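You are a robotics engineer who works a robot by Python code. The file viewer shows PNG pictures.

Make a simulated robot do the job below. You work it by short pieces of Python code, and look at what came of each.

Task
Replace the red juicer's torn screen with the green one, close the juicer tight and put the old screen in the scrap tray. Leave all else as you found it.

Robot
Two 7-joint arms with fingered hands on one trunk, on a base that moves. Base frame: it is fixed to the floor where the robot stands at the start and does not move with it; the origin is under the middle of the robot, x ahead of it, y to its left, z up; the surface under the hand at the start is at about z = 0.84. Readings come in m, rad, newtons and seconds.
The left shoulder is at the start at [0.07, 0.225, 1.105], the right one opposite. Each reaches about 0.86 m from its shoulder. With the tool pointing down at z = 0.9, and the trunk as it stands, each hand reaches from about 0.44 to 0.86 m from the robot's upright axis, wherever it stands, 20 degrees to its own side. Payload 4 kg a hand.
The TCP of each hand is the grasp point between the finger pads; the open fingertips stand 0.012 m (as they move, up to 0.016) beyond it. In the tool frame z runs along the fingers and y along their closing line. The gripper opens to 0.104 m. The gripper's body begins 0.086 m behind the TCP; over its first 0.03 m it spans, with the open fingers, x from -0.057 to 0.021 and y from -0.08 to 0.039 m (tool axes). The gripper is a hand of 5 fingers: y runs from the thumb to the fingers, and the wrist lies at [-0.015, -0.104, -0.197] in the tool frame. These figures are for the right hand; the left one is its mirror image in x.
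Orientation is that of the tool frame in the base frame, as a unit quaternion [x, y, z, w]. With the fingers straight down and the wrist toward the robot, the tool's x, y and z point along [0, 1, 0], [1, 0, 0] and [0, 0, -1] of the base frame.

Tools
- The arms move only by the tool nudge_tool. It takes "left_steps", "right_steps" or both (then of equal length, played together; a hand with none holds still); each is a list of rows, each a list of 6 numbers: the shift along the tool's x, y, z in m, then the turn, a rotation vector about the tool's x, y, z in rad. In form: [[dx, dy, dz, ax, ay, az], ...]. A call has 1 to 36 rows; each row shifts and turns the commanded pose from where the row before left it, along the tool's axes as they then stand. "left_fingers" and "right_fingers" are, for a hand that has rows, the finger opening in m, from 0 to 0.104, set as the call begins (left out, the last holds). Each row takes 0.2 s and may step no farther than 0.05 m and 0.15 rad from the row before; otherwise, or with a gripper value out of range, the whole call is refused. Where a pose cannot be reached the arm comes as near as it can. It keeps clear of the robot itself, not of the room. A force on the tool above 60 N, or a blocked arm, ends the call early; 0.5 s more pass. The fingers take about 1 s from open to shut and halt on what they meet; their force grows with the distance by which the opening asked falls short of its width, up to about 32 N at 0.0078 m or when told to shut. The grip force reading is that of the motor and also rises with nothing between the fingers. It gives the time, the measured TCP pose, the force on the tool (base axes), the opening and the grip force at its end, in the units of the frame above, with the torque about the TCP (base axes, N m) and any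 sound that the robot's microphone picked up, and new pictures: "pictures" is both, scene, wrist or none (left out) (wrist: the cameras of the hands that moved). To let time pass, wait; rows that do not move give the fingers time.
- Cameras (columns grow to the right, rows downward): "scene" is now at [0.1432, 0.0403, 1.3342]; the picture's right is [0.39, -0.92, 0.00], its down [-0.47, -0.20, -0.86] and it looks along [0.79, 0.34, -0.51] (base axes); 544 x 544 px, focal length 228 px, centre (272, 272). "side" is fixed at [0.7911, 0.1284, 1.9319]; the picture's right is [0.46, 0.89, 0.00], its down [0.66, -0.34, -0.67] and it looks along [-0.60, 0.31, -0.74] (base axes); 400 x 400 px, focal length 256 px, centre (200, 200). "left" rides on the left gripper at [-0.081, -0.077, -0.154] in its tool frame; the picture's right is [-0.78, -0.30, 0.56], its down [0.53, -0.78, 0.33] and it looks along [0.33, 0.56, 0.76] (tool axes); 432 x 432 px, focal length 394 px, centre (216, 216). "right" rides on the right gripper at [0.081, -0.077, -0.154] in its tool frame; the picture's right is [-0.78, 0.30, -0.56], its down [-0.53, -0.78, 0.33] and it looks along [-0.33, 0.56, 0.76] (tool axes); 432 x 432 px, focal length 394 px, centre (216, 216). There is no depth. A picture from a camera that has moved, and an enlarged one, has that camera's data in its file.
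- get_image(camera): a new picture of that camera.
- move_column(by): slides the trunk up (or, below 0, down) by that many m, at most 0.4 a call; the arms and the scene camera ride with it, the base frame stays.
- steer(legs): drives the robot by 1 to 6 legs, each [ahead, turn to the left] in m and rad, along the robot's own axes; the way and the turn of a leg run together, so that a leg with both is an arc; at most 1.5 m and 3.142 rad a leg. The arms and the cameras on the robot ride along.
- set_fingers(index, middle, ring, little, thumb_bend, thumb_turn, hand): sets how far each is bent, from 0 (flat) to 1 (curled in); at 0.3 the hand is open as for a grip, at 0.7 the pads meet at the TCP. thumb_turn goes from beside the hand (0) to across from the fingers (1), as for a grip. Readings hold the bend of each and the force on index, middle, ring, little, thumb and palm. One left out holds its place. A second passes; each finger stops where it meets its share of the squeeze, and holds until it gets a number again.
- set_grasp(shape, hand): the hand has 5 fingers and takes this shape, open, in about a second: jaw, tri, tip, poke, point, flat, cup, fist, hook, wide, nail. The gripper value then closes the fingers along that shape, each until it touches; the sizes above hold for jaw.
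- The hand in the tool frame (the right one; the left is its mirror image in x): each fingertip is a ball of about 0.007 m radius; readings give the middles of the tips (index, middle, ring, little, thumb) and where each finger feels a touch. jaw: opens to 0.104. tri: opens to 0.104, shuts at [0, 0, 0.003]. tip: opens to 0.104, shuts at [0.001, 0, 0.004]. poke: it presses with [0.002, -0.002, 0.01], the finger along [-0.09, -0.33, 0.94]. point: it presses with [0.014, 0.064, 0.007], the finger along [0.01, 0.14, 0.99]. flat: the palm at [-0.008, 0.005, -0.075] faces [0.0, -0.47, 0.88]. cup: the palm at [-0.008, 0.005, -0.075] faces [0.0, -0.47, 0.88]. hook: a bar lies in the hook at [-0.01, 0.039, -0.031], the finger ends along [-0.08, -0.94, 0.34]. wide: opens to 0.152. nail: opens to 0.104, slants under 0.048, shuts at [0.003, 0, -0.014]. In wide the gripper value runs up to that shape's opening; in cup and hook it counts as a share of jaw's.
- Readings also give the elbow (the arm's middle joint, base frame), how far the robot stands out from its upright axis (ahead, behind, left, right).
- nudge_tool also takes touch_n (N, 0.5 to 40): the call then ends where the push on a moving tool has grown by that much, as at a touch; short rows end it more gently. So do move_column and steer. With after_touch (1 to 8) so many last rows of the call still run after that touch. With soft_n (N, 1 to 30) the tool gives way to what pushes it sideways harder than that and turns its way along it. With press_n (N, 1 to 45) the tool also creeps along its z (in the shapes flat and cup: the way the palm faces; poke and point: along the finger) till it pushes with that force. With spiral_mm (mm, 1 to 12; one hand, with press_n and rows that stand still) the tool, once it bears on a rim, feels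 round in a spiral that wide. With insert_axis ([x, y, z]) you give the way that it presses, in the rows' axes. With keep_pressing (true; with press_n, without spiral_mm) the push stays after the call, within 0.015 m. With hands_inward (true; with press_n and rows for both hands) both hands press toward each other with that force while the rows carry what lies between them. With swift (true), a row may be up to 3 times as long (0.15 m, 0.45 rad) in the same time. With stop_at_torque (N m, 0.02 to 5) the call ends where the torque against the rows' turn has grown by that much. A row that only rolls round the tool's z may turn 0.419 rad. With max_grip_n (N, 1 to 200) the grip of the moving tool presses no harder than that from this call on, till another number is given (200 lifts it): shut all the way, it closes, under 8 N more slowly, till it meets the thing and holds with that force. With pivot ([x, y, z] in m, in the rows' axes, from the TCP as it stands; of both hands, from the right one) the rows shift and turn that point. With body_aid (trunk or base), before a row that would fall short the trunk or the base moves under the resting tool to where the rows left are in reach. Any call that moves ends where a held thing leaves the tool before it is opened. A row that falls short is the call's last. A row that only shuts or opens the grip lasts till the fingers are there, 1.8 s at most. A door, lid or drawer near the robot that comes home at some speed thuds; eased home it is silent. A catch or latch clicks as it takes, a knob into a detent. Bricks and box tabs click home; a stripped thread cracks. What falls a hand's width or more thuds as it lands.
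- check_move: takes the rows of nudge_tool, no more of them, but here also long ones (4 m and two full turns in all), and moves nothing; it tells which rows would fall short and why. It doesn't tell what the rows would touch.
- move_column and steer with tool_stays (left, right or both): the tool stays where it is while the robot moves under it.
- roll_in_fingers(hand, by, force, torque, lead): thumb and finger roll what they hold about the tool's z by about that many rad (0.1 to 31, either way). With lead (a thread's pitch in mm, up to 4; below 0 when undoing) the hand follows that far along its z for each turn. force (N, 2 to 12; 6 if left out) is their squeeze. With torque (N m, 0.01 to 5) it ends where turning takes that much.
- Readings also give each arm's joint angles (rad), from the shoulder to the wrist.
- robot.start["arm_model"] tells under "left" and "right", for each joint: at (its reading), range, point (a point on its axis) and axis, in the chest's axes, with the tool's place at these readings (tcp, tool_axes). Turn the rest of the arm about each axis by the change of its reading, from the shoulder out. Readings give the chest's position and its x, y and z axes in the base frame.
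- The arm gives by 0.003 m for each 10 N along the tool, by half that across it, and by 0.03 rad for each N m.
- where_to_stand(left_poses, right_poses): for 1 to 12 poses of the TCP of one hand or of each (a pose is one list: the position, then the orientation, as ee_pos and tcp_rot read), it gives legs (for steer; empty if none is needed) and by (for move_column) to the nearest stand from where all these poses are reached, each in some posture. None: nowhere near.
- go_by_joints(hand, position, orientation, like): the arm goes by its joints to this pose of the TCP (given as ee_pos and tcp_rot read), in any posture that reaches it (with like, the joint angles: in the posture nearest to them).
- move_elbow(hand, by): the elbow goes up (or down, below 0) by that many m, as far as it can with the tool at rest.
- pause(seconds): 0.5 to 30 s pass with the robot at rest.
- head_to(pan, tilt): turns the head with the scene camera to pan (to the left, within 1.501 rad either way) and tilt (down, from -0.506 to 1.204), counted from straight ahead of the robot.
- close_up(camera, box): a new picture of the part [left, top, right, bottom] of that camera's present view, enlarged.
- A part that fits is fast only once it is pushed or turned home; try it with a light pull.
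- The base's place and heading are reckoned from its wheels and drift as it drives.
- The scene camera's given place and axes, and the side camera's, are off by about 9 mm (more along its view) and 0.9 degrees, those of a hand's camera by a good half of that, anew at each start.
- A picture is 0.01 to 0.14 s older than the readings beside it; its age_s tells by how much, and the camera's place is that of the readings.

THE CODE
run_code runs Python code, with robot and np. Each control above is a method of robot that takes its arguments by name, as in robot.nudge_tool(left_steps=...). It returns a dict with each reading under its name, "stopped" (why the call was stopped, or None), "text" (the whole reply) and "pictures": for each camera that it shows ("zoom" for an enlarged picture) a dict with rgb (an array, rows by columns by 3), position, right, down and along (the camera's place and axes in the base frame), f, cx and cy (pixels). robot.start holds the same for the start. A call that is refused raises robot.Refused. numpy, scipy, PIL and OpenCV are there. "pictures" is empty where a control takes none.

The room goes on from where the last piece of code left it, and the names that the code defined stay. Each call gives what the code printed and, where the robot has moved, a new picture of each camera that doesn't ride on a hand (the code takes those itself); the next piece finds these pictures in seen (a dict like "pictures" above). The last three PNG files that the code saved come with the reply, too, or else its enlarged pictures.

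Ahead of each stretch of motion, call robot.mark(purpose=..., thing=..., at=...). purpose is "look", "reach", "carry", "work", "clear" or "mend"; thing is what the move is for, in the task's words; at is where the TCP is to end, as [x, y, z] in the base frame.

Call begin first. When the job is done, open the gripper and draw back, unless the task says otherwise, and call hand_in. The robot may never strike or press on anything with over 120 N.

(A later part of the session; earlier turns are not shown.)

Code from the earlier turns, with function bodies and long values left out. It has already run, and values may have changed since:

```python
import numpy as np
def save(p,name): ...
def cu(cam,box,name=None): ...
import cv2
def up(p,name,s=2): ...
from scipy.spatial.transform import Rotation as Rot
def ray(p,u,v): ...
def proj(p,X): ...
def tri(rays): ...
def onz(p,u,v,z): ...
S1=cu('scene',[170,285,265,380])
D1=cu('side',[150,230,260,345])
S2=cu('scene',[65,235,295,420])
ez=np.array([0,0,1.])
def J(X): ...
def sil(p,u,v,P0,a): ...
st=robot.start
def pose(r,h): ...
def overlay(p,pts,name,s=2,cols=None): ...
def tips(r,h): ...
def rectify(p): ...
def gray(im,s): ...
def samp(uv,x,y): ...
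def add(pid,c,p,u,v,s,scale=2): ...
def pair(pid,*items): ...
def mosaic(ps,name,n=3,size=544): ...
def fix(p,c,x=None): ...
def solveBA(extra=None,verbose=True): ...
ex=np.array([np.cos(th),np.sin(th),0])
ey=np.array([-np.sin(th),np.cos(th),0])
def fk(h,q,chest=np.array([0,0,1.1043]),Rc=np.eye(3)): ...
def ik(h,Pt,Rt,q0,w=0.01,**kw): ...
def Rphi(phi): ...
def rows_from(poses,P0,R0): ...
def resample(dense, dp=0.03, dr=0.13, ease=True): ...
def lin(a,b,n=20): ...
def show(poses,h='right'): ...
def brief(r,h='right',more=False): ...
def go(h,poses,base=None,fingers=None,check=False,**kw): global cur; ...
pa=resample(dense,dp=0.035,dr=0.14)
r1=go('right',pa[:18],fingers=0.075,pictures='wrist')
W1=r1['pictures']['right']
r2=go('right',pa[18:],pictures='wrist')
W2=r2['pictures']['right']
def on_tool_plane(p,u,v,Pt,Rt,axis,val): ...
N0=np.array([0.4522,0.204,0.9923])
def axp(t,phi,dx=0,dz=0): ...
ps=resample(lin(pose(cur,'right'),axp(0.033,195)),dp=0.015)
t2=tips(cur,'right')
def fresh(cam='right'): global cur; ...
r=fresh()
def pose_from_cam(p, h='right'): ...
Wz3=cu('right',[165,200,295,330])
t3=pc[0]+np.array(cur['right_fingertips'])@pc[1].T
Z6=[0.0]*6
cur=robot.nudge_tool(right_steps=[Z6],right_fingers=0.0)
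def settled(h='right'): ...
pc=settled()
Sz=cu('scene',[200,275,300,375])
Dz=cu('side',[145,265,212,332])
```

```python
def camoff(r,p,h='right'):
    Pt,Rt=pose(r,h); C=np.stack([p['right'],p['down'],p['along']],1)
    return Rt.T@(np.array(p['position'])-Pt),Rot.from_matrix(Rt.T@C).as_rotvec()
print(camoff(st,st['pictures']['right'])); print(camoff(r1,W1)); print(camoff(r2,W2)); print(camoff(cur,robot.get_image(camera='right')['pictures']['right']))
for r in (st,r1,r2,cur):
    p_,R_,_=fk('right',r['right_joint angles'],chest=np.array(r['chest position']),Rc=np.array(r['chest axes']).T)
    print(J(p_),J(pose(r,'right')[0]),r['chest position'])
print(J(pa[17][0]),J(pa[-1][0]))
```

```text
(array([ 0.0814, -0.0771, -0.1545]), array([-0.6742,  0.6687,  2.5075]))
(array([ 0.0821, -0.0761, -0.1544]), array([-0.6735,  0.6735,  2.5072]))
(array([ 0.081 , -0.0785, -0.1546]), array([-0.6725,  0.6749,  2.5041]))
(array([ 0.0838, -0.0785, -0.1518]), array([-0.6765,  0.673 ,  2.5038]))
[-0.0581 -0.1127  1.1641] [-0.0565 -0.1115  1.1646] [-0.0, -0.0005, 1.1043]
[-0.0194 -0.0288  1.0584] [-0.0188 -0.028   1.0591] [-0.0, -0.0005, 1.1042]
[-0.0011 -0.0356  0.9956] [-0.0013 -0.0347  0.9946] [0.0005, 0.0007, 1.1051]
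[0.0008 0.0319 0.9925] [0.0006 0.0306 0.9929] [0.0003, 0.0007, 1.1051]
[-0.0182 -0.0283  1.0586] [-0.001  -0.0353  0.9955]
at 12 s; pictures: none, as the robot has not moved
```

```python
cmd={'right':axp(0.0318,195,0.0006,-0.0003),'left':pose(st,'left')}
N0=N0+0.0005*ex+0.0004*ez
def go(h,poses,fingers=None,check=False,**kw):
    global cur
    rows=rows_from(poses,*cmd[h])
    if check:
        print(robot.check_move(**{h+'_steps':rows})['text']); return
    a={h+'_steps':rows}
    if fingers is not None: a[h+'_fingers']=fingers
    cur=robot.nudge_tool(**a,**kw); brief(cur,h)
    if cur['stopped'] or any(k in kw for k in('press_n','soft_n','body_aid')): cmd[h]=pose(cur,h)
    else: cmd[h]=poses[-1]
    return cur
def hold(h,n=1,**kw): return go(h,[cmd[h]]*n,**kw)
def phi_of(R):
    x=R[:,0]; return np.degrees(np.arctan2(x@ex,x@ez))%360
def turn_poses(dphi,lead=0.004,step=12,ease=True,dt=0):
    P0,R0=cmd['right']; n=int(np.ceil(abs(dphi)/step)); w=np.ones(n+(2 if ease else 0))
    if ease: w[0]=w[-1]=0.45
    out=[]
    for f in np.cumsum(w)/w.sum():
        Q=Rot.from_rotvec(ey*np.radians(dphi*f)).as_matrix()
        out.append((N0+Q@(P0-N0)+ey*(lead*dphi/360+dt)*f,Q@R0))
    return out
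def grip_info(r=None,h='right'):
    r=r or cur
    print('   phi',round(phi_of(pose(r,h)[1]),1),[l for l in r['text'].split('\n') if l.startswith((h+'_touch',h+'_mean'))])
robot.mark(purpose='work',thing="juicer's black cap (unscrew)",at=cmd['right'][0].tolist())
go('right',turn_poses(-30,step=4),stop_at_torque=0.8); grip_info()
Sz=cu('scene',[180,275,300,395]); Dz=cu('side',[145,265,212,332]); 
mosaic([Sz,Dz],'a.png',n=2,size=800)
```

```text
right t 15.1 stop None | J [0.0015 0.032  0.9906] F_J [ 0.8 -0.2 -4.3] M_J [-0.09 -0.07  0.15] w 0.026 g 32.1 ff [13.7, 17.4, 0.1, 0.0, 28.9, 0.1]
    ["right joints allow a turn about the tool's z of: [5.411, -1.92]"]
   phi 165.2 ['right_touch: [[0.0066, 0.017, 0.0046], [-0.007, 0.0207, 0.004], -, -, [-0.0092, -0.0191, 0.0008]]']
at 15 s; pictures: scene, side, a.png
```

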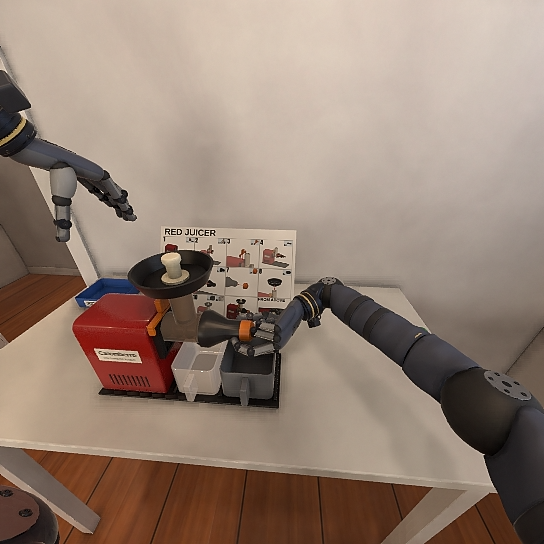

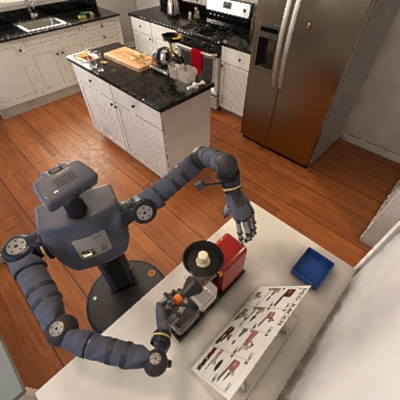

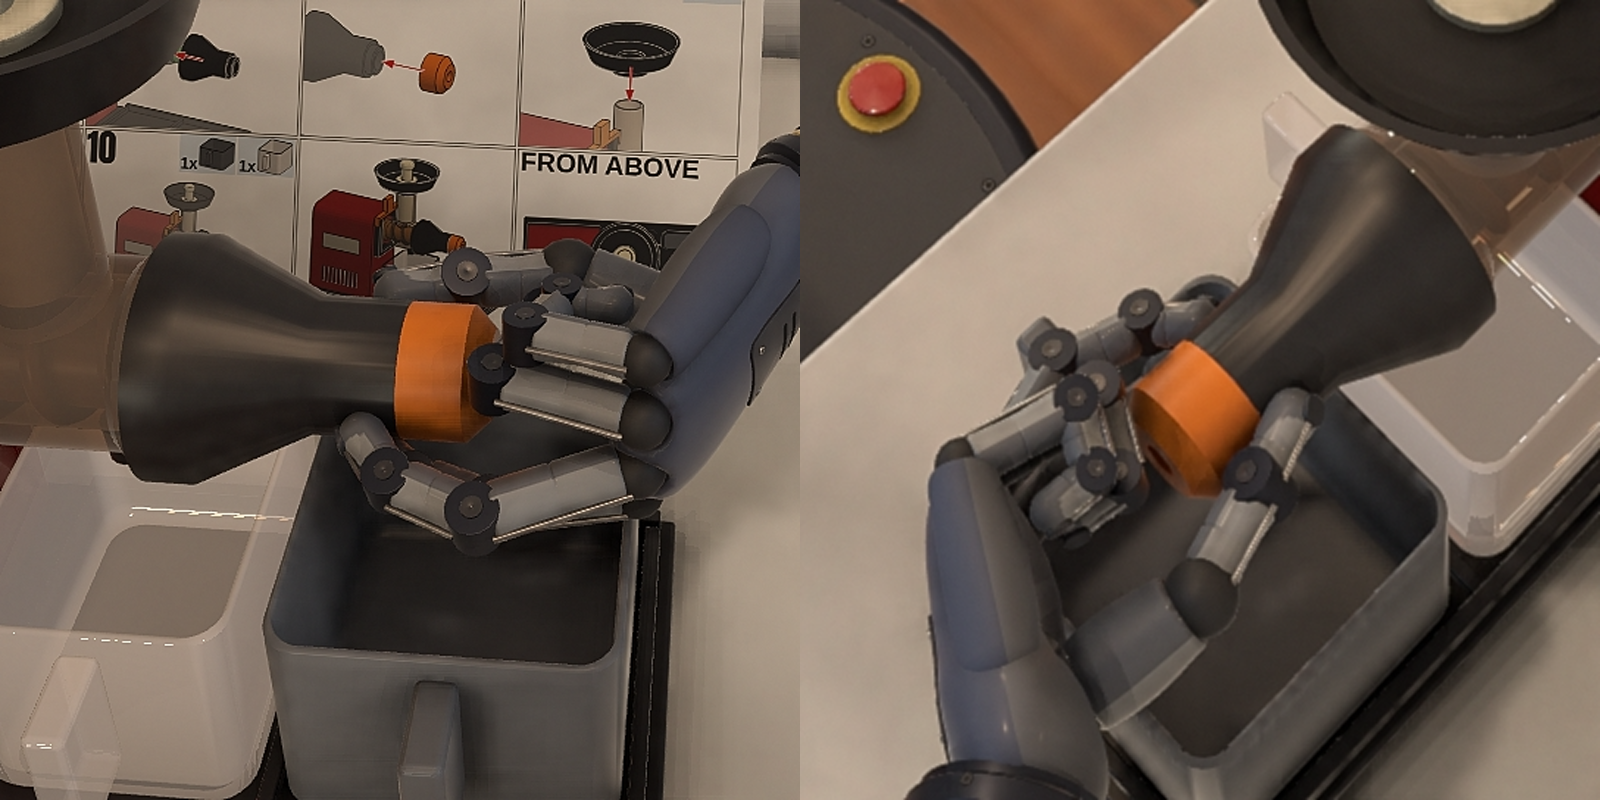

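```python
print(cur['text'])
S2n=cu('scene',[65,235,295,420]); D1n=cu('side',[150,230,260,345])
def blend(a,b):
    ga=cv2.cvtColor(np.asarray(a['rgb']).astype(np.uint8),cv2.COLOR_RGB2GRAY); gb=cv2.cvtColor(np.asarray(b['rgb']).astype(np.uint8),cv2.COLOR_RGB2GRAY)
    return np.stack([ga,gb,gb],2)
mosaic([blend(S2,S2n),blend(D1,D1n)],'a.png',n=2,size=900)
Wz4=cu('right',[150,180,350,380]); up(Wz4,'b.png')
```

```text
time: 15.1
left_ee_pos: [0.3848, 0.4667, 1.2085]
left_tcp_rot: [0.706, 0.708, 0.0, 0.0]
left_wrist_force: [0.8, 0.3, -1.3]
left_moment: [0.02, 0.03, 0.01]
left_width: 0.1036
left_grasp_force: 0.2
left_shape: jaw
left_bend: [0.3, 0.3, 0.3, 0.3, 0.3, 0.97]
left_finger forces: [0.0, 0.1, 0.1, 0.0, 0.1, 0.0]
left_fingertips: [[-0.006, 0.058, 0.0034], [0.0116, 0.0596, 0.0037], [0.0282, 0.0601, -0.0004], [0.0422, 0.0576, -0.019], [0.0005, -0.0596, 0.0019]]
left_joint angles: [0.478, 1.976, 0.168, 1.73, 1.963, -1.496, 0.213]
left_elbow: [0.029, 0.5283, 1.2344]
right_ee_pos: [0.4438, 0.2349, 0.9906]
right_tcp_rot: [0.625, -0.336, -0.515, -0.481]
right_wrist_force: [0.8, 0.1, -4.3]
right_moment: [-0.06, -0.09, 0.15]
right_width: 0.026
right_grasp_force: 32.1
right_shape: tri
right_bend: [0.6, 0.56, 1.0, 1.0, 0.58, 1.0]
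right_finger forces: [13.7, 17.4, 0.1, 0.0, 28.9, 0.1]
right_fingertips: [[0.0097, 0.0199, 0.003], [-0.0078, 0.025, 0.0044], [-0.0247, -0.0038, -0.0657], [-0.0375, -0.0063, -0.0698], [-0.0108, -0.0223, 0.0012]]
right_touch: [[0.0066, 0.017, 0.0046], [-0.007, 0.0207, 0.004], -, -, [-0.0092, -0.0191, 0.0008]]
right_joint angles: [1.415, -0.168, -1.529, 0.723, -0.316, 1.621, -0.283]
right_elbow: [0.3888, -0.15, 1.0582]
right joints allow a turn about the tool's z of: [5.411, -1.92]
trunk travel left (down, up): [-0.6, 0.34]
robot x, y, heading: [0.0019, -0.0043, -0.002]
stands out: [0.653, 0.27, 0.598, 0.308]
chest position: [0.0005, 0.0012, 1.1073]
chest axes: [[1.0, 0.0001, -0.0008], [-0.0001, 1.0, -0.0006], [0.0008, 0.0006, 1.0]]
head pan, tilt: [0.405, 0.534]
at 15 s; pictures: a.png, b.png
```

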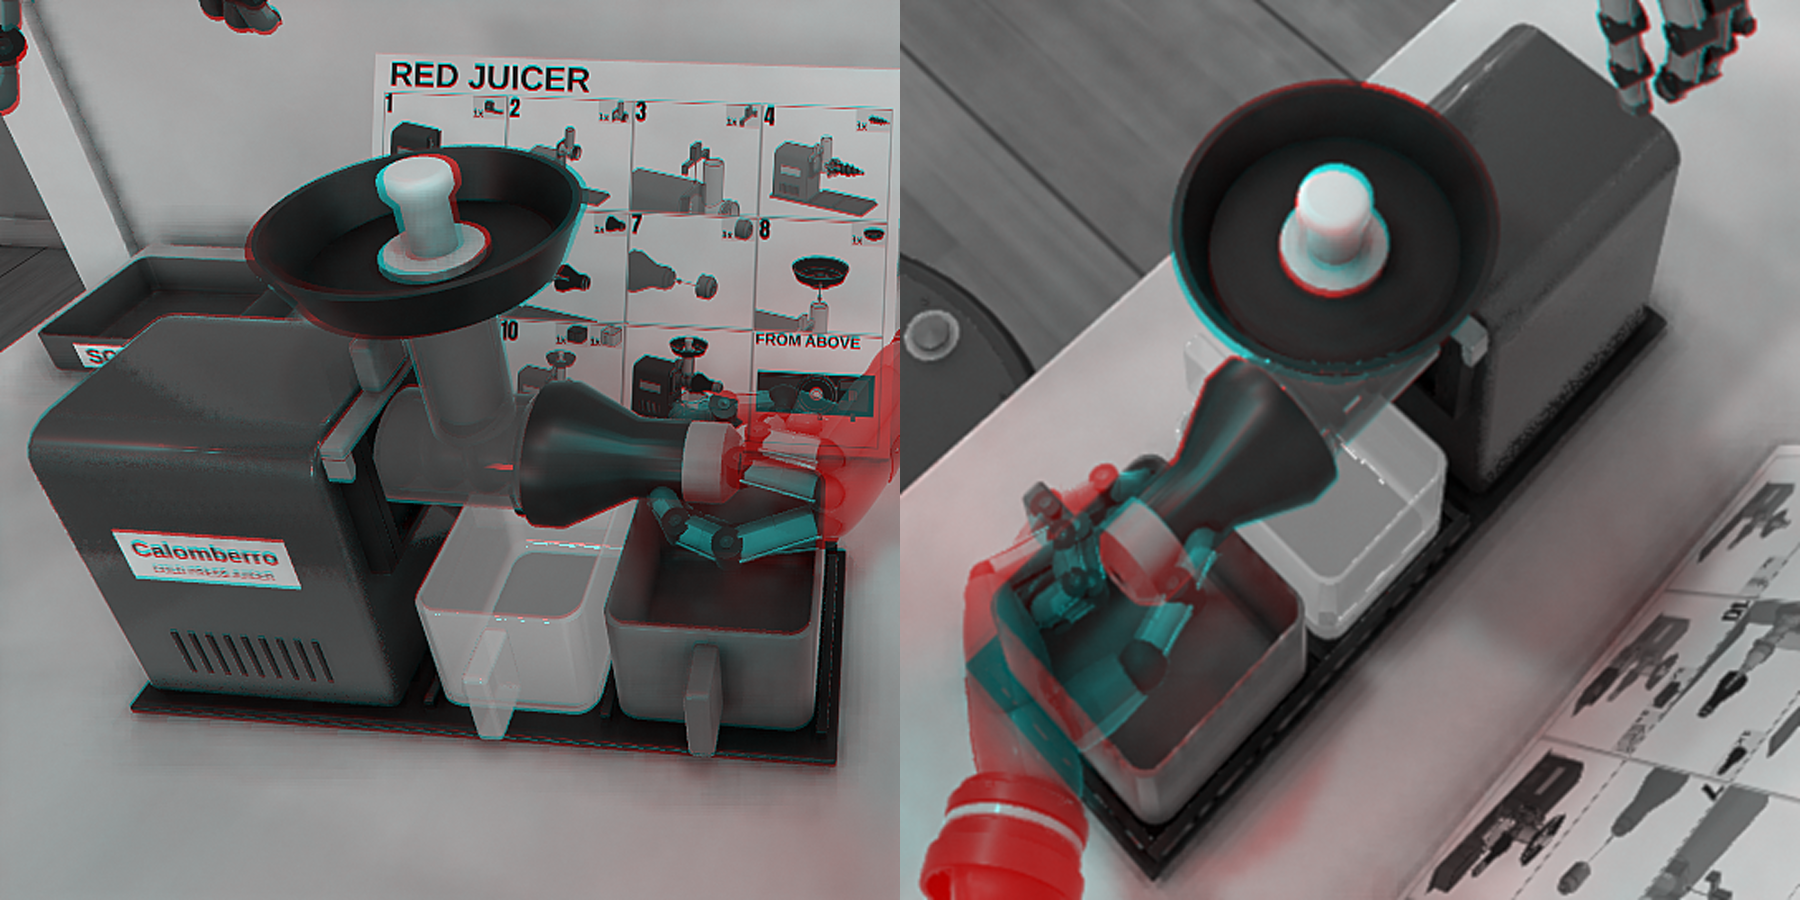

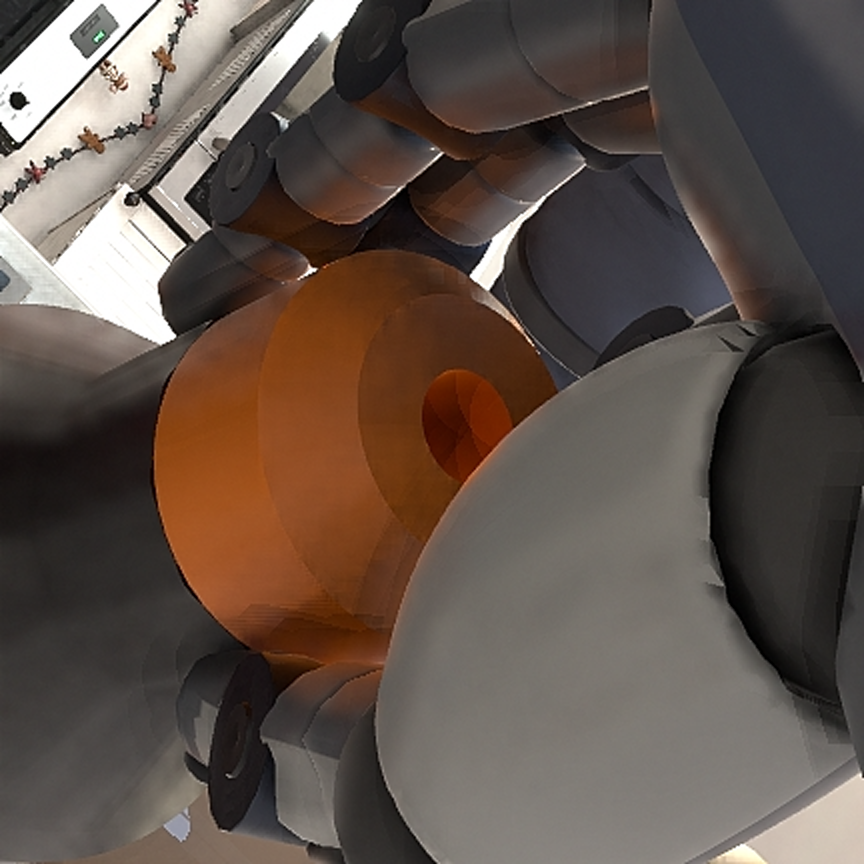

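```python
go('right',turn_poses(-115,step=10),max_grip_n=15,stop_at_torque=0.6); grip_info(); print(cur['right_fingertips'])
Sz=cu('scene',[180,275,300,395]); Dz=cu('side',[145,265,212,332]); Wz=cu('right',[110,180,350,420])
mosaic([Sz,Dz,Wz],'a.png',n=3,size=640)
```

```text
right t 18.3 stop None | J [0.0012 0.0311 0.9937] F_J [ 2.9 -0.9 -0.1] M_J [0.04 0.02 0.02] w 0.0323 g 14.8 ff [7.6, 9.0, 0.0, 0.1, 14.1, 0.0]
    ["right joints allow a turn about the tool's z of: [0.0, 0.0]"]
   phi 49.9 ['right_touch: [[0.0071, 0.0172, 0.0045], [-0.0081, 0.0199, 0.004], -, -, [-0.0008, -0.0215, 0.0027]]']
[[0.009, 0.0221, 0.0043], [-0.0093, 0.0239, 0.0047], [-0.0247, -0.0038, -0.0657], [-0.0375, -0.0063, -0.0698], [0.0, -0.0258, 0.0034]]
at 18 s; pictures: scene, side, a.png
```

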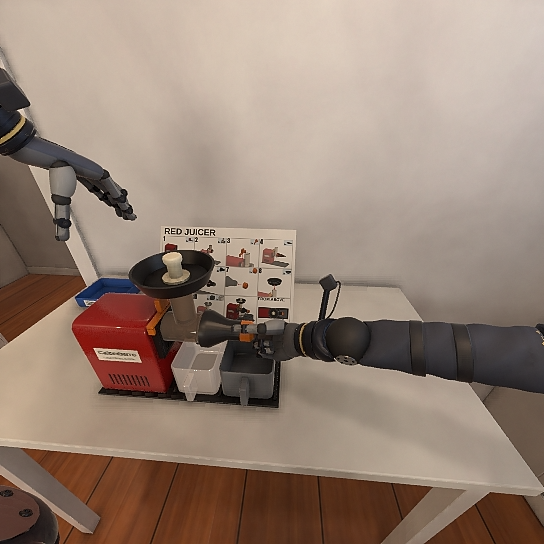

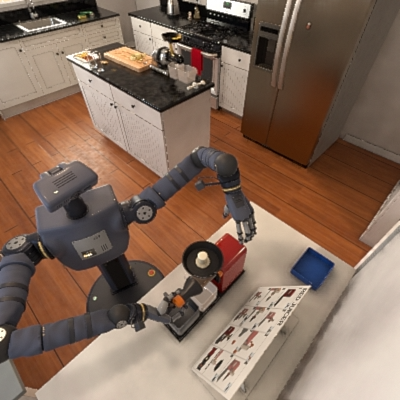

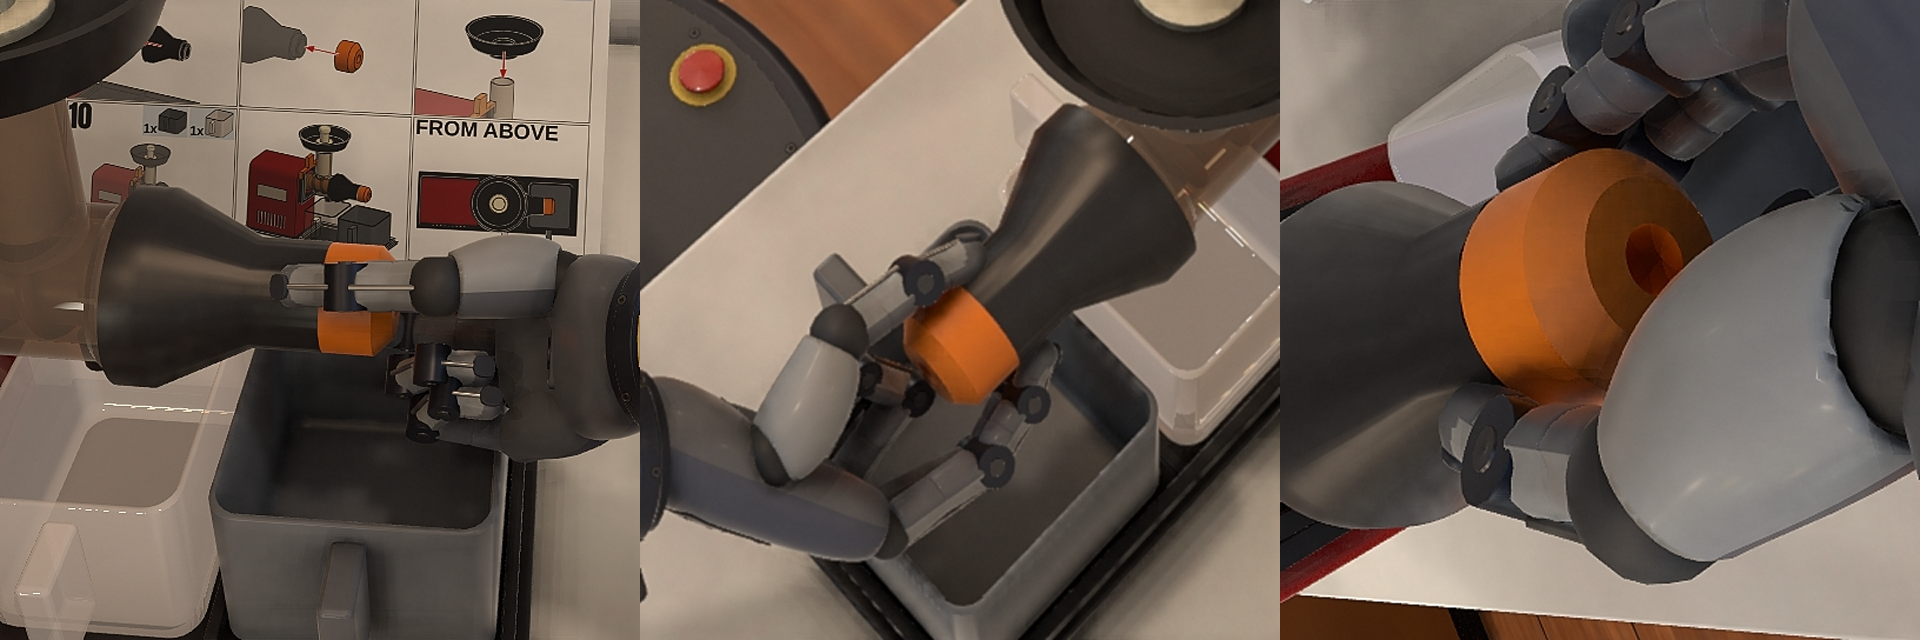

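```python
brief(cur,more=True); print(cur['right_elbow'])
S1n=cu('scene',[170,285,265,380]); 
mosaic([blend(S1,S1n)],'a.png',n=1,size=1088)
go('right',turn_poses(145,lead=0,step=20),check=True)
```

```text
right t 18.3 stop None | J [0.0012 0.0311 0.9937] F_J [ 2.9 -0.9 -0.1] M_J [0.04 0.02 0.02] w 0.0323 g 14.8 ff [7.6, 9.0, 0.0, 0.1, 14.1, 0.0]
    ["right joints allow a turn about the tool's z of: [0.0, 0.0]"]
    q [1.749, 0.204, -1.897, 1.763, -1.803, 0.173, -0.428] tips [[0.009, 0.0221, 0.0043], [-0.0093, 0.0239, 0.0047], [-0.0247, -0.0038, -0.0657], [-0.0375, -0.0063, -0.0698], [0.0, -0.0258, 0.0034]] chest [0.0007, -0.0005, 1.1041] base [0.0019, -0.0043, -0.002]
[0.3915, -0.2742, 1.1536]
every row is in reach
right fingertips at the last pose, as now bent (base frame): [[0.419, 0.229, 0.989], [0.421, 0.23, 1.007], [0.473, 0.173, 1.016], [0.479, 0.171, 1.027], [0.465, 0.243, 0.986]]
at 18 s; pictures: scene, side, a.png
```

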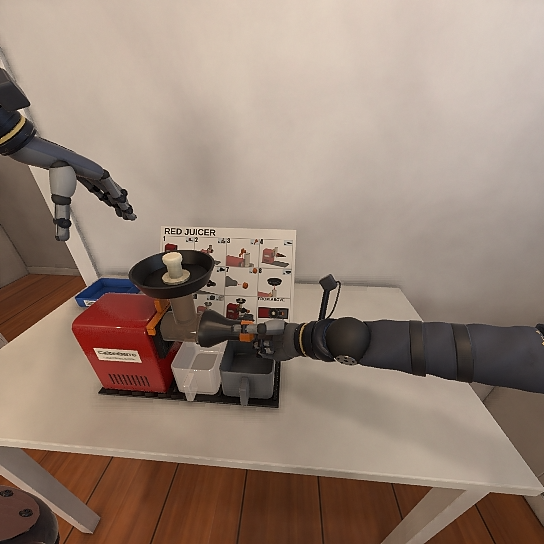

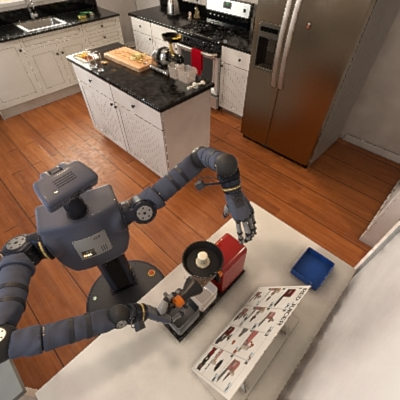

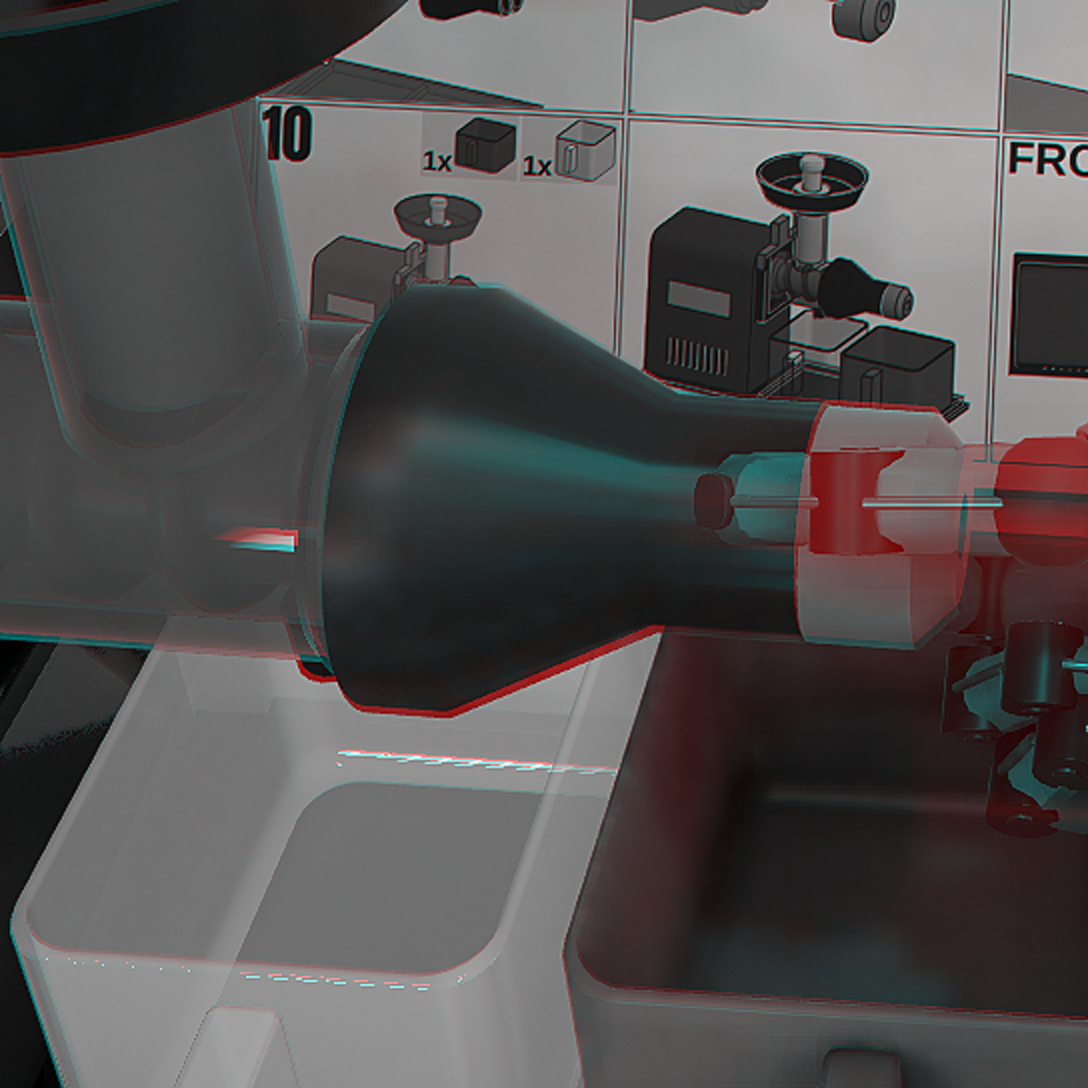

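```python
Pc,Rc=cmd['right']
go('right',[(Pc-0.002*ey,Rc)]*3); grip_info()
```

```text
right t 19.0 stop None | J [0.0007 0.0307 0.9942] F_J [2.9 2.6 0. ] M_J [ 0.04  0.08 -0.04] w 0.0322 g 14.8 ff [7.7, 9.1, 0.1, 0.0, 13.7, 0.0]
    ["right joints allow a turn about the tool's z of: [0.0, 0.0]"]
   phi 49.9 ['right_mean force: [2.04, 3.02, 0.04]', 'right_touch: [[0.0059, 0.0194, 0.0042], [-0.0076, 0.0203, 0.0043], -, -, [-0.0013, -0.0195, 0.0033]]']
at 19 s; pictures: scene, side
```

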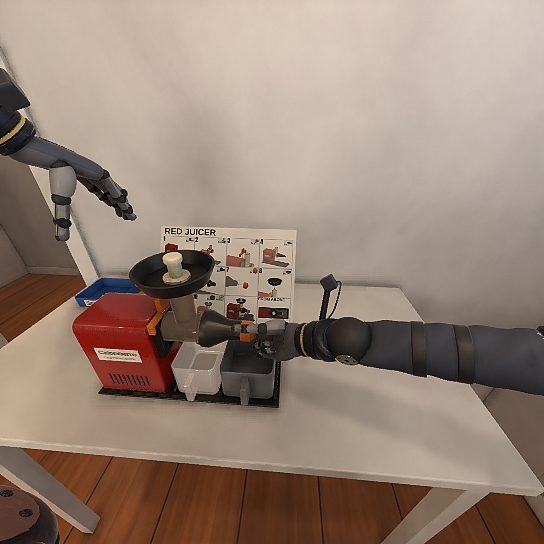

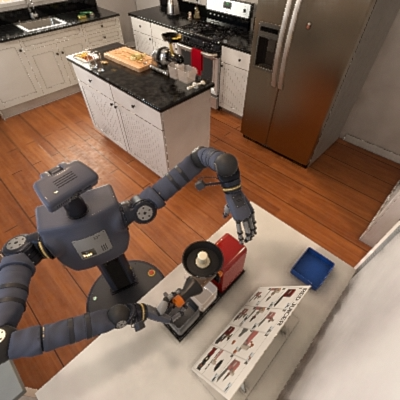

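```python
def regrip(dphi,dt=0.002,grip=15):
    go('right',[cmd['right']]+turn_poses(dphi,lead=0,step=20,dt=dt),fingers=0.054)
    hold('right',fingers=0.0,max_grip_n=grip); grip_info()
def unstroke(dphi=-145):
    ps=turn_poses(dphi,lead=0.003,step=14); Pc,Rc=ps[-1]
    go('right',ps+[(Pc-0.002*ey,Rc)]*3,stop_at_torque=0.6); grip_info()
regrip(145); unstroke()
S1n=cu('scene',[170,285,265,380]); mosaic([blend(S1,S1n),S1n],'a.png',n=2,size=900)
```

```text
right t 22.5 stop None | J [-0.0006  0.0292  0.9928] F_J [ 0.4 -0.   0. ] M_J [ 0.02 -0.04  0.01] w 0.0541 g 0.1 ff [0.0, 0.0, 0.0, 0.0, 0.1, 0.1]
    ["right joints allow a turn about the tool's z of: [4.887, -2.443]"]
right t 24.0 stop None | J [0.0001 0.0306 0.9922] F_J [-1.4  0.9  0. ] M_J [ 0.01 -0.04  0.01] w 0.0336 g 10.6 ff [4.9, 5.6, 0.1, 0.1, 8.9, 0.0]
    ["right joints allow a turn about the tool's z of: [4.887, -2.443]"]
   phi 195.0 ['right_mean force: [-1.03, -0.27, 0.14]', 'right_touch: [[0.0068, 0.0191, 0.0038], [-0.0077, 0.0196, 0.0042], -, -, [0.0002, -0.0215, 0.0038]]']
right t 27.4 stop None | J [-0.0004  0.0293  0.9929] F_J [1.4 3.9 1.2] M_J [-0.02  0.06 -0.02] w 0.0341 g 15.4 ff [6.7, 7.6, 0.1, 0.0, 12.4, 0.0]
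    ["right joints allow a turn about the tool's z of: [0.0, 0.0]"]
   phi 50.2 ['right_mean force: [0.24, 4.36, 0.42]', 'right_touch: [[0.0081, 0.0195, 0.0032], [-0.008, 0.0188, 0.0042], -, -, [-0.0009, -0.0205, 0.0035]]']
at 27 s; pictures: scene, side, a.png
```

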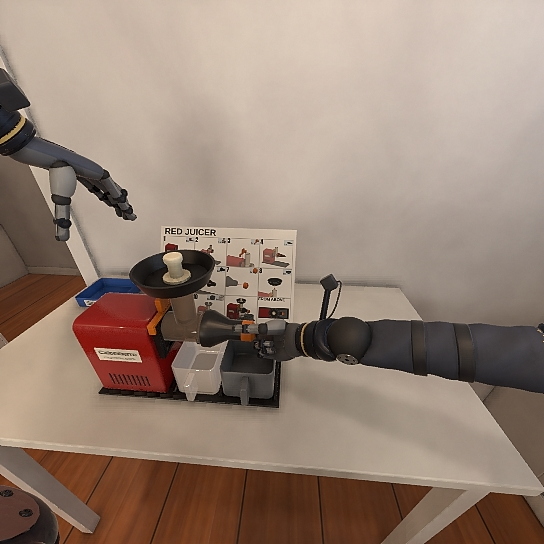

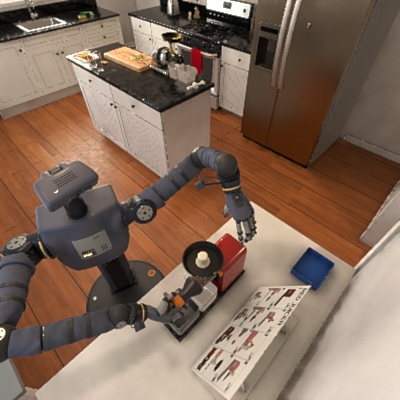

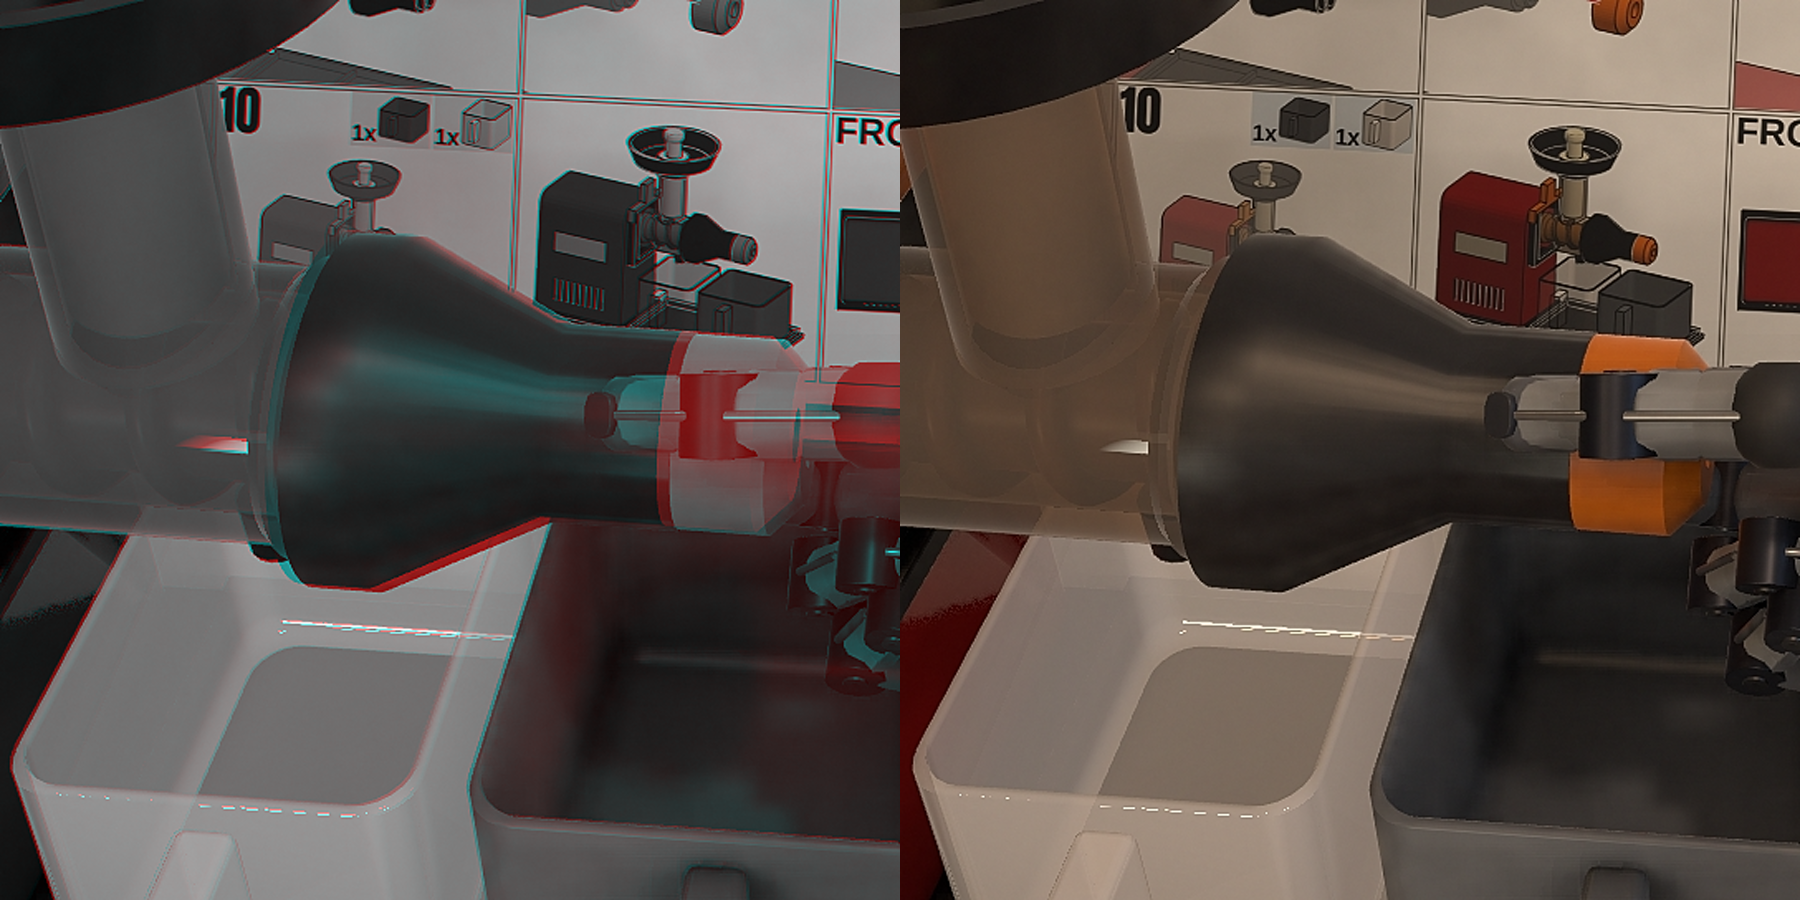

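```python
def meanF(h='right'):
    F=np.array(cur.get(h+'_mean force',cur[h+'_wrist_force'])); return np.array([F@ex,F@ey,F[2]])
nst=2
for i in range(2):
    regrip(145); unstroke(); nst+=1
    print('stroke',nst,meanF())
    if cur['stopped'] or meanF()[1]<2.0: break
S1n=cu('scene',[170,285,265,380]); mosaic([blend(S1,S1n),S1n],'a.png',n=2,size=900)
```

```text
right t 31.4 stop None | J [-0.0001  0.028   0.9923] F_J [-0.6  0.3  0.4] M_J [-0.02  0.02 -0.01] w 0.0537 g 0.1 ff [0.1, 0.0, 0.0, 0.0, 0.0, 0.0]
    ["right joints allow a turn about the tool's z of: [4.887, -2.443]"]
right t 33.1 stop None | J [-0.0016  0.0288  0.9912] F_J [-1.2  0.9  0. ] M_J [-0.05  0.02  0.04] w 0.0335 g 14.9 ff [7.6, 7.2, 0.0, 0.0, 13.1, 0.0]
    ["right joints allow a turn about the tool's z of: [4.887, -2.443]"]
   phi 195.1 ['right_mean force: [-0.31, 0.03, 0.0]', 'right_touch: [[0.0075, 0.0179, 0.0039], [-0.0062, 0.0189, 0.0048], -, -, [-0.0011, -0.0214, 0.0021]]']
right t 36.5 stop None | J [-0.0011  0.0271  0.9935] F_J [2.8 2.9 0.6] M_J [-0.01  0.01 -0.02] w 0.0332 g 15.1 ff [7.7, 7.3, 0.0, 0.0, 13.0, 0.0]
    ["right joints allow a turn about the tool's z of: [0.0, 0.0]"]
   phi 49.9 ['right_mean force: [2.06, 3.31, 0.28]', 'right_touch: [[0.008, 0.0181, 0.0044], [-0.0067, 0.019, 0.0042], -, -, [-0.0009, -0.0206, 0.0034]]']
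stroke 3 [3.0125 2.4748 0.28  ]
right t 40.0 stop None | J [0.0001 0.0278 0.9916] F_J [-0.8 -0.1 -0.4] M_J [-0.    0.05 -0.02] w 0.0538 g 0.0 ff [0.1, 0.0, 0.1, 0.0, 0.0, 0.0]
    ["right joints allow a turn about the tool's z of: [4.887, -2.443]"]
right t 41.5 stop None | J [-0.0011  0.0271  0.9926] F_J [-1.   1.2  0.4] M_J [ 0.03 -0.01  0.04] w 0.0335 g 14.9 ff [7.8, 7.1, 0.1, 0.0, 13.0, 0.0]
    ["right joints allow a turn about the tool's z of: [4.887, -2.443]"]
   phi 195.1 ['right_mean force: [-0.62, -0.14, 0.14]', 'right_touch: [[0.0072, 0.0183, 0.0028], [-0.0068, 0.0186, 0.0038], -, -, [0.0012, -0.0219, 0.0035]]']
right t 44.9 stop None | J [-0.0009  0.0257  0.9922] F_J [0.4 2.6 0.1] M_J [-0.01  0.04 -0.02] w 0.0318 g 14.9 ff [7.9, 7.4, 0.0, 0.1, 12.9, 0.1]
    ["right joints allow a turn about the tool's z of: [0.0, 0.0]"]
   phi 50.2 ['right_mean force: [-0.27, 2.71, -0.3]', 'right_touch: [[0.0094, 0.0194, 0.0037], [-0.0068, 0.0181, 0.0035], -, -, [0.0004, -0.0209, 0.0029]]']
stroke 4 [ 0.6131  2.6535 -0.3   ]
at 45 s; pictures: scene, side, a.png
```

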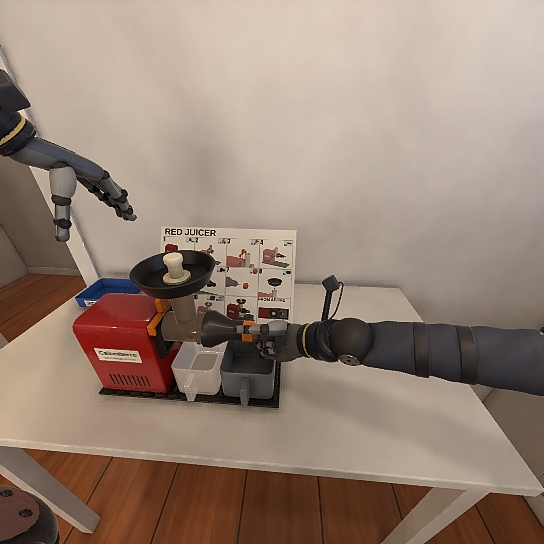

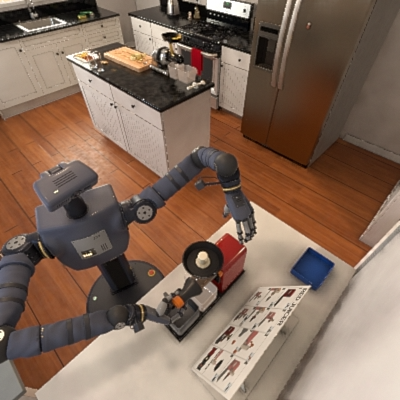

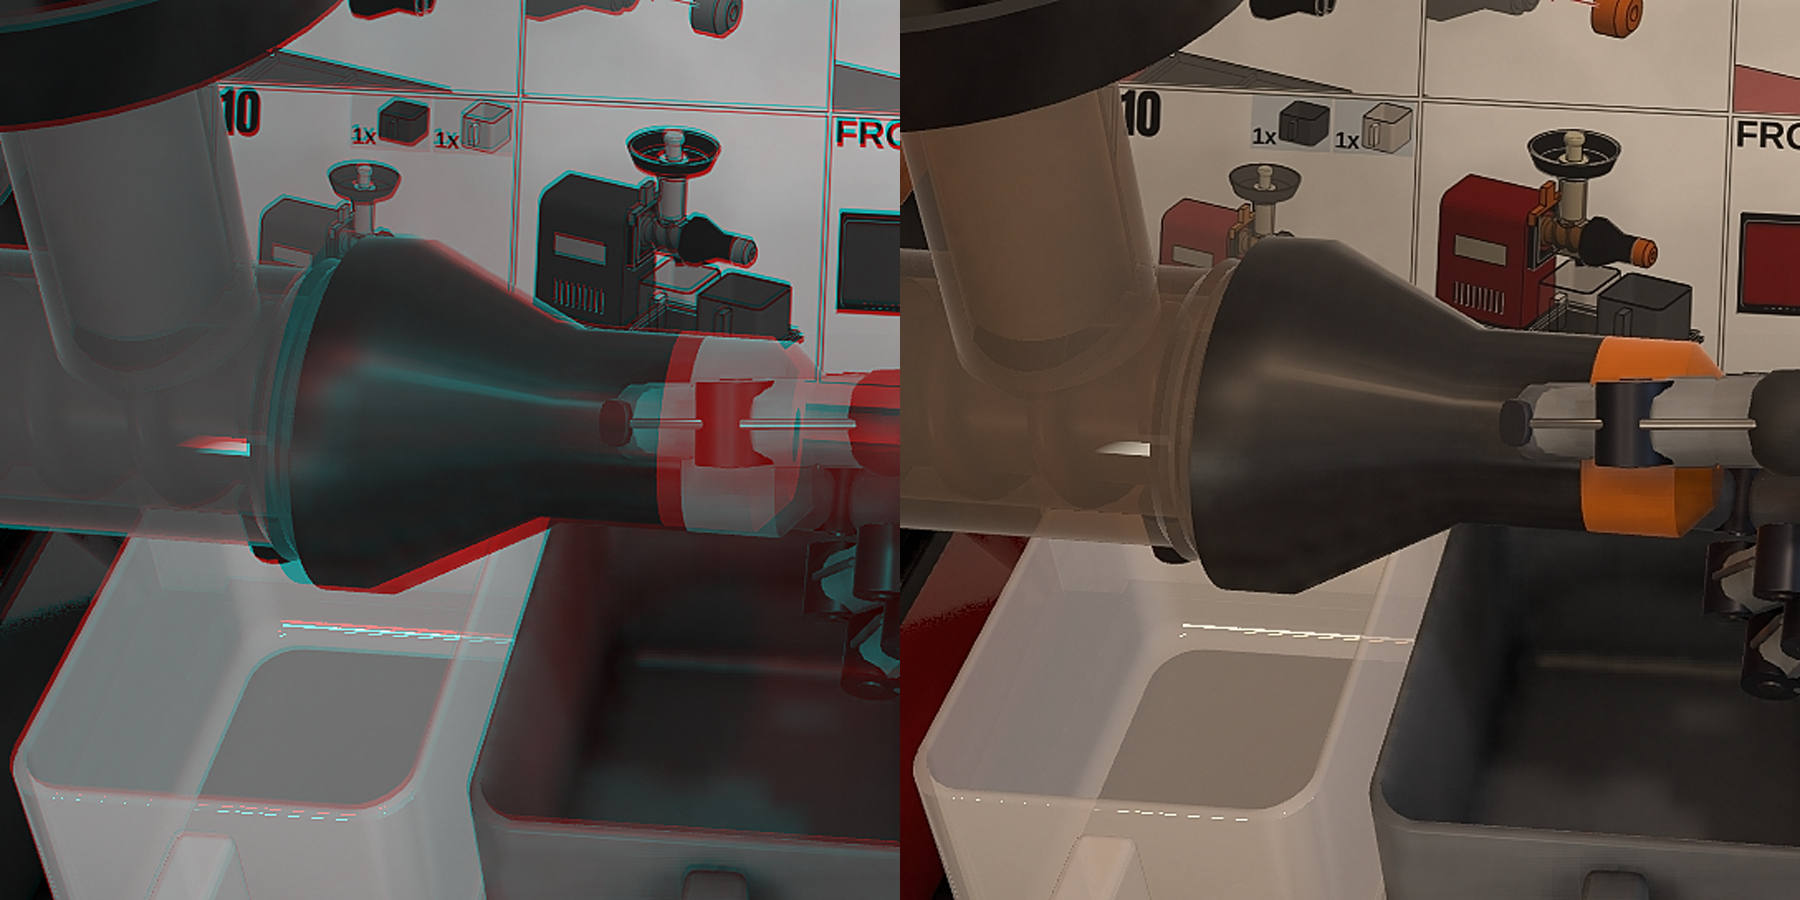

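```python
for i in range(2):
    regrip(145); unstroke(); nst+=1
    print('stroke',nst,meanF())
    if cur['stopped'] or meanF()[1]<2.0: break
S1n=cu('scene',[170,285,265,380]); mosaic([blend(S1,S1n),S1n],'a.png',n=2,size=900)
```

```text
right t 48.4 stop None | J [-0.0003  0.0268  0.9917] F_J [0.8 0.1 0.2] M_J [-0.02  0.01 -0.02] w 0.0537 g 0.1 ff [0.0, 0.1, 0.0, 0.1, 0.0, 0.1]
    ["right joints allow a turn about the tool's z of: [4.887, -2.443]"]
right t 49.9 stop None | J [-0.0006  0.0272  0.9917] F_J [-0.3  0.6 -0.3] M_J [ 0.03  0.03 -0.01] w 0.0344 g 10.7 ff [4.7, 6.0, 0.0, 0.0, 9.9, 0.1]
    ["right joints allow a turn about the tool's z of: [4.887, -2.443]"]
   phi 195.1 ['right_mean force: [-0.39, -0.03, 0.13]', 'right_touch: [[0.0064, 0.0191, 0.0037], [-0.0065, 0.019, 0.0042], -, -, [0.0006, -0.0206, 0.0022]]']
right t 53.3 stop None | J [-0.0001  0.0242  0.9925] F_J [0.6 3.6 0.9] M_J [0.03 0.01 0.02] w 0.0325 g 14.6 ff [7.1, 8.4, 0.0, 0.1, 12.9, 0.0]
    ["right joints allow a turn about the tool's z of: [0.0, 0.0]"]
   phi 50.2 ['right_mean force: [0.07, 2.86, 0.08]', 'right_touch: [[0.0067, 0.0191, 0.0043], [-0.007, 0.0192, 0.0042], -, -, [0.0003, -0.0196, 0.003]]']
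stroke 5 [0.9833 2.6866 0.08  ]
right t 56.9 stop None | J [0.0006 0.0248 0.992 ] F_J [0.6 0.2 0.8] M_J [-0.01  0.01  0.03] w 0.054 g 0.0 ff [0.0, 0.0, 0.1, 0.0, 0.0, 0.0]
    ["right joints allow a turn about the tool's z of: [4.887, -2.443]"]
right t 58.4 stop None | J [0.0002 0.0251 0.9919] F_J [-1.1  0.4  0.6] M_J [-0.02 -0.02  0.02] w 0.034 g 11.4 ff [5.4, 6.2, 0.1, 0.0, 10.3, 0.0]
    ["right joints allow a turn about the tool's z of: [4.887, -2.443]"]
   phi 195.1 ['right_mean force: [-0.62, 0.07, 0.21]', 'right_touch: [[0.0055, 0.0195, 0.0039], [-0.0082, 0.0193, 0.0033], -, -, [0.0005, -0.02, 0.0025]]']
right t 61.7 stop None | J [-0.0016  0.0216  0.9929] F_J [ 0.3 -0.3 -0.9] M_J [ 0.04 -0.01  0.03] w 0.0332 g 15.3 ff [7.0, 8.5, 0.0, 0.0, 14.8, 0.0]
    ["right joints allow a turn about the tool's z of: [0.0, 0.0]"]
   phi 50.1 ['right_mean force: [0.36, -0.08, -0.66]', 'right_touch: [[0.0063, 0.0193, 0.004], [-0.0074, 0.0197, 0.0034], -, -, [-0.0005, -0.0201, 0.0029]]']
stroke 6 [ 0.3153 -0.1912 -0.66  ]
at 62 s; pictures: scene, side, a.png
```

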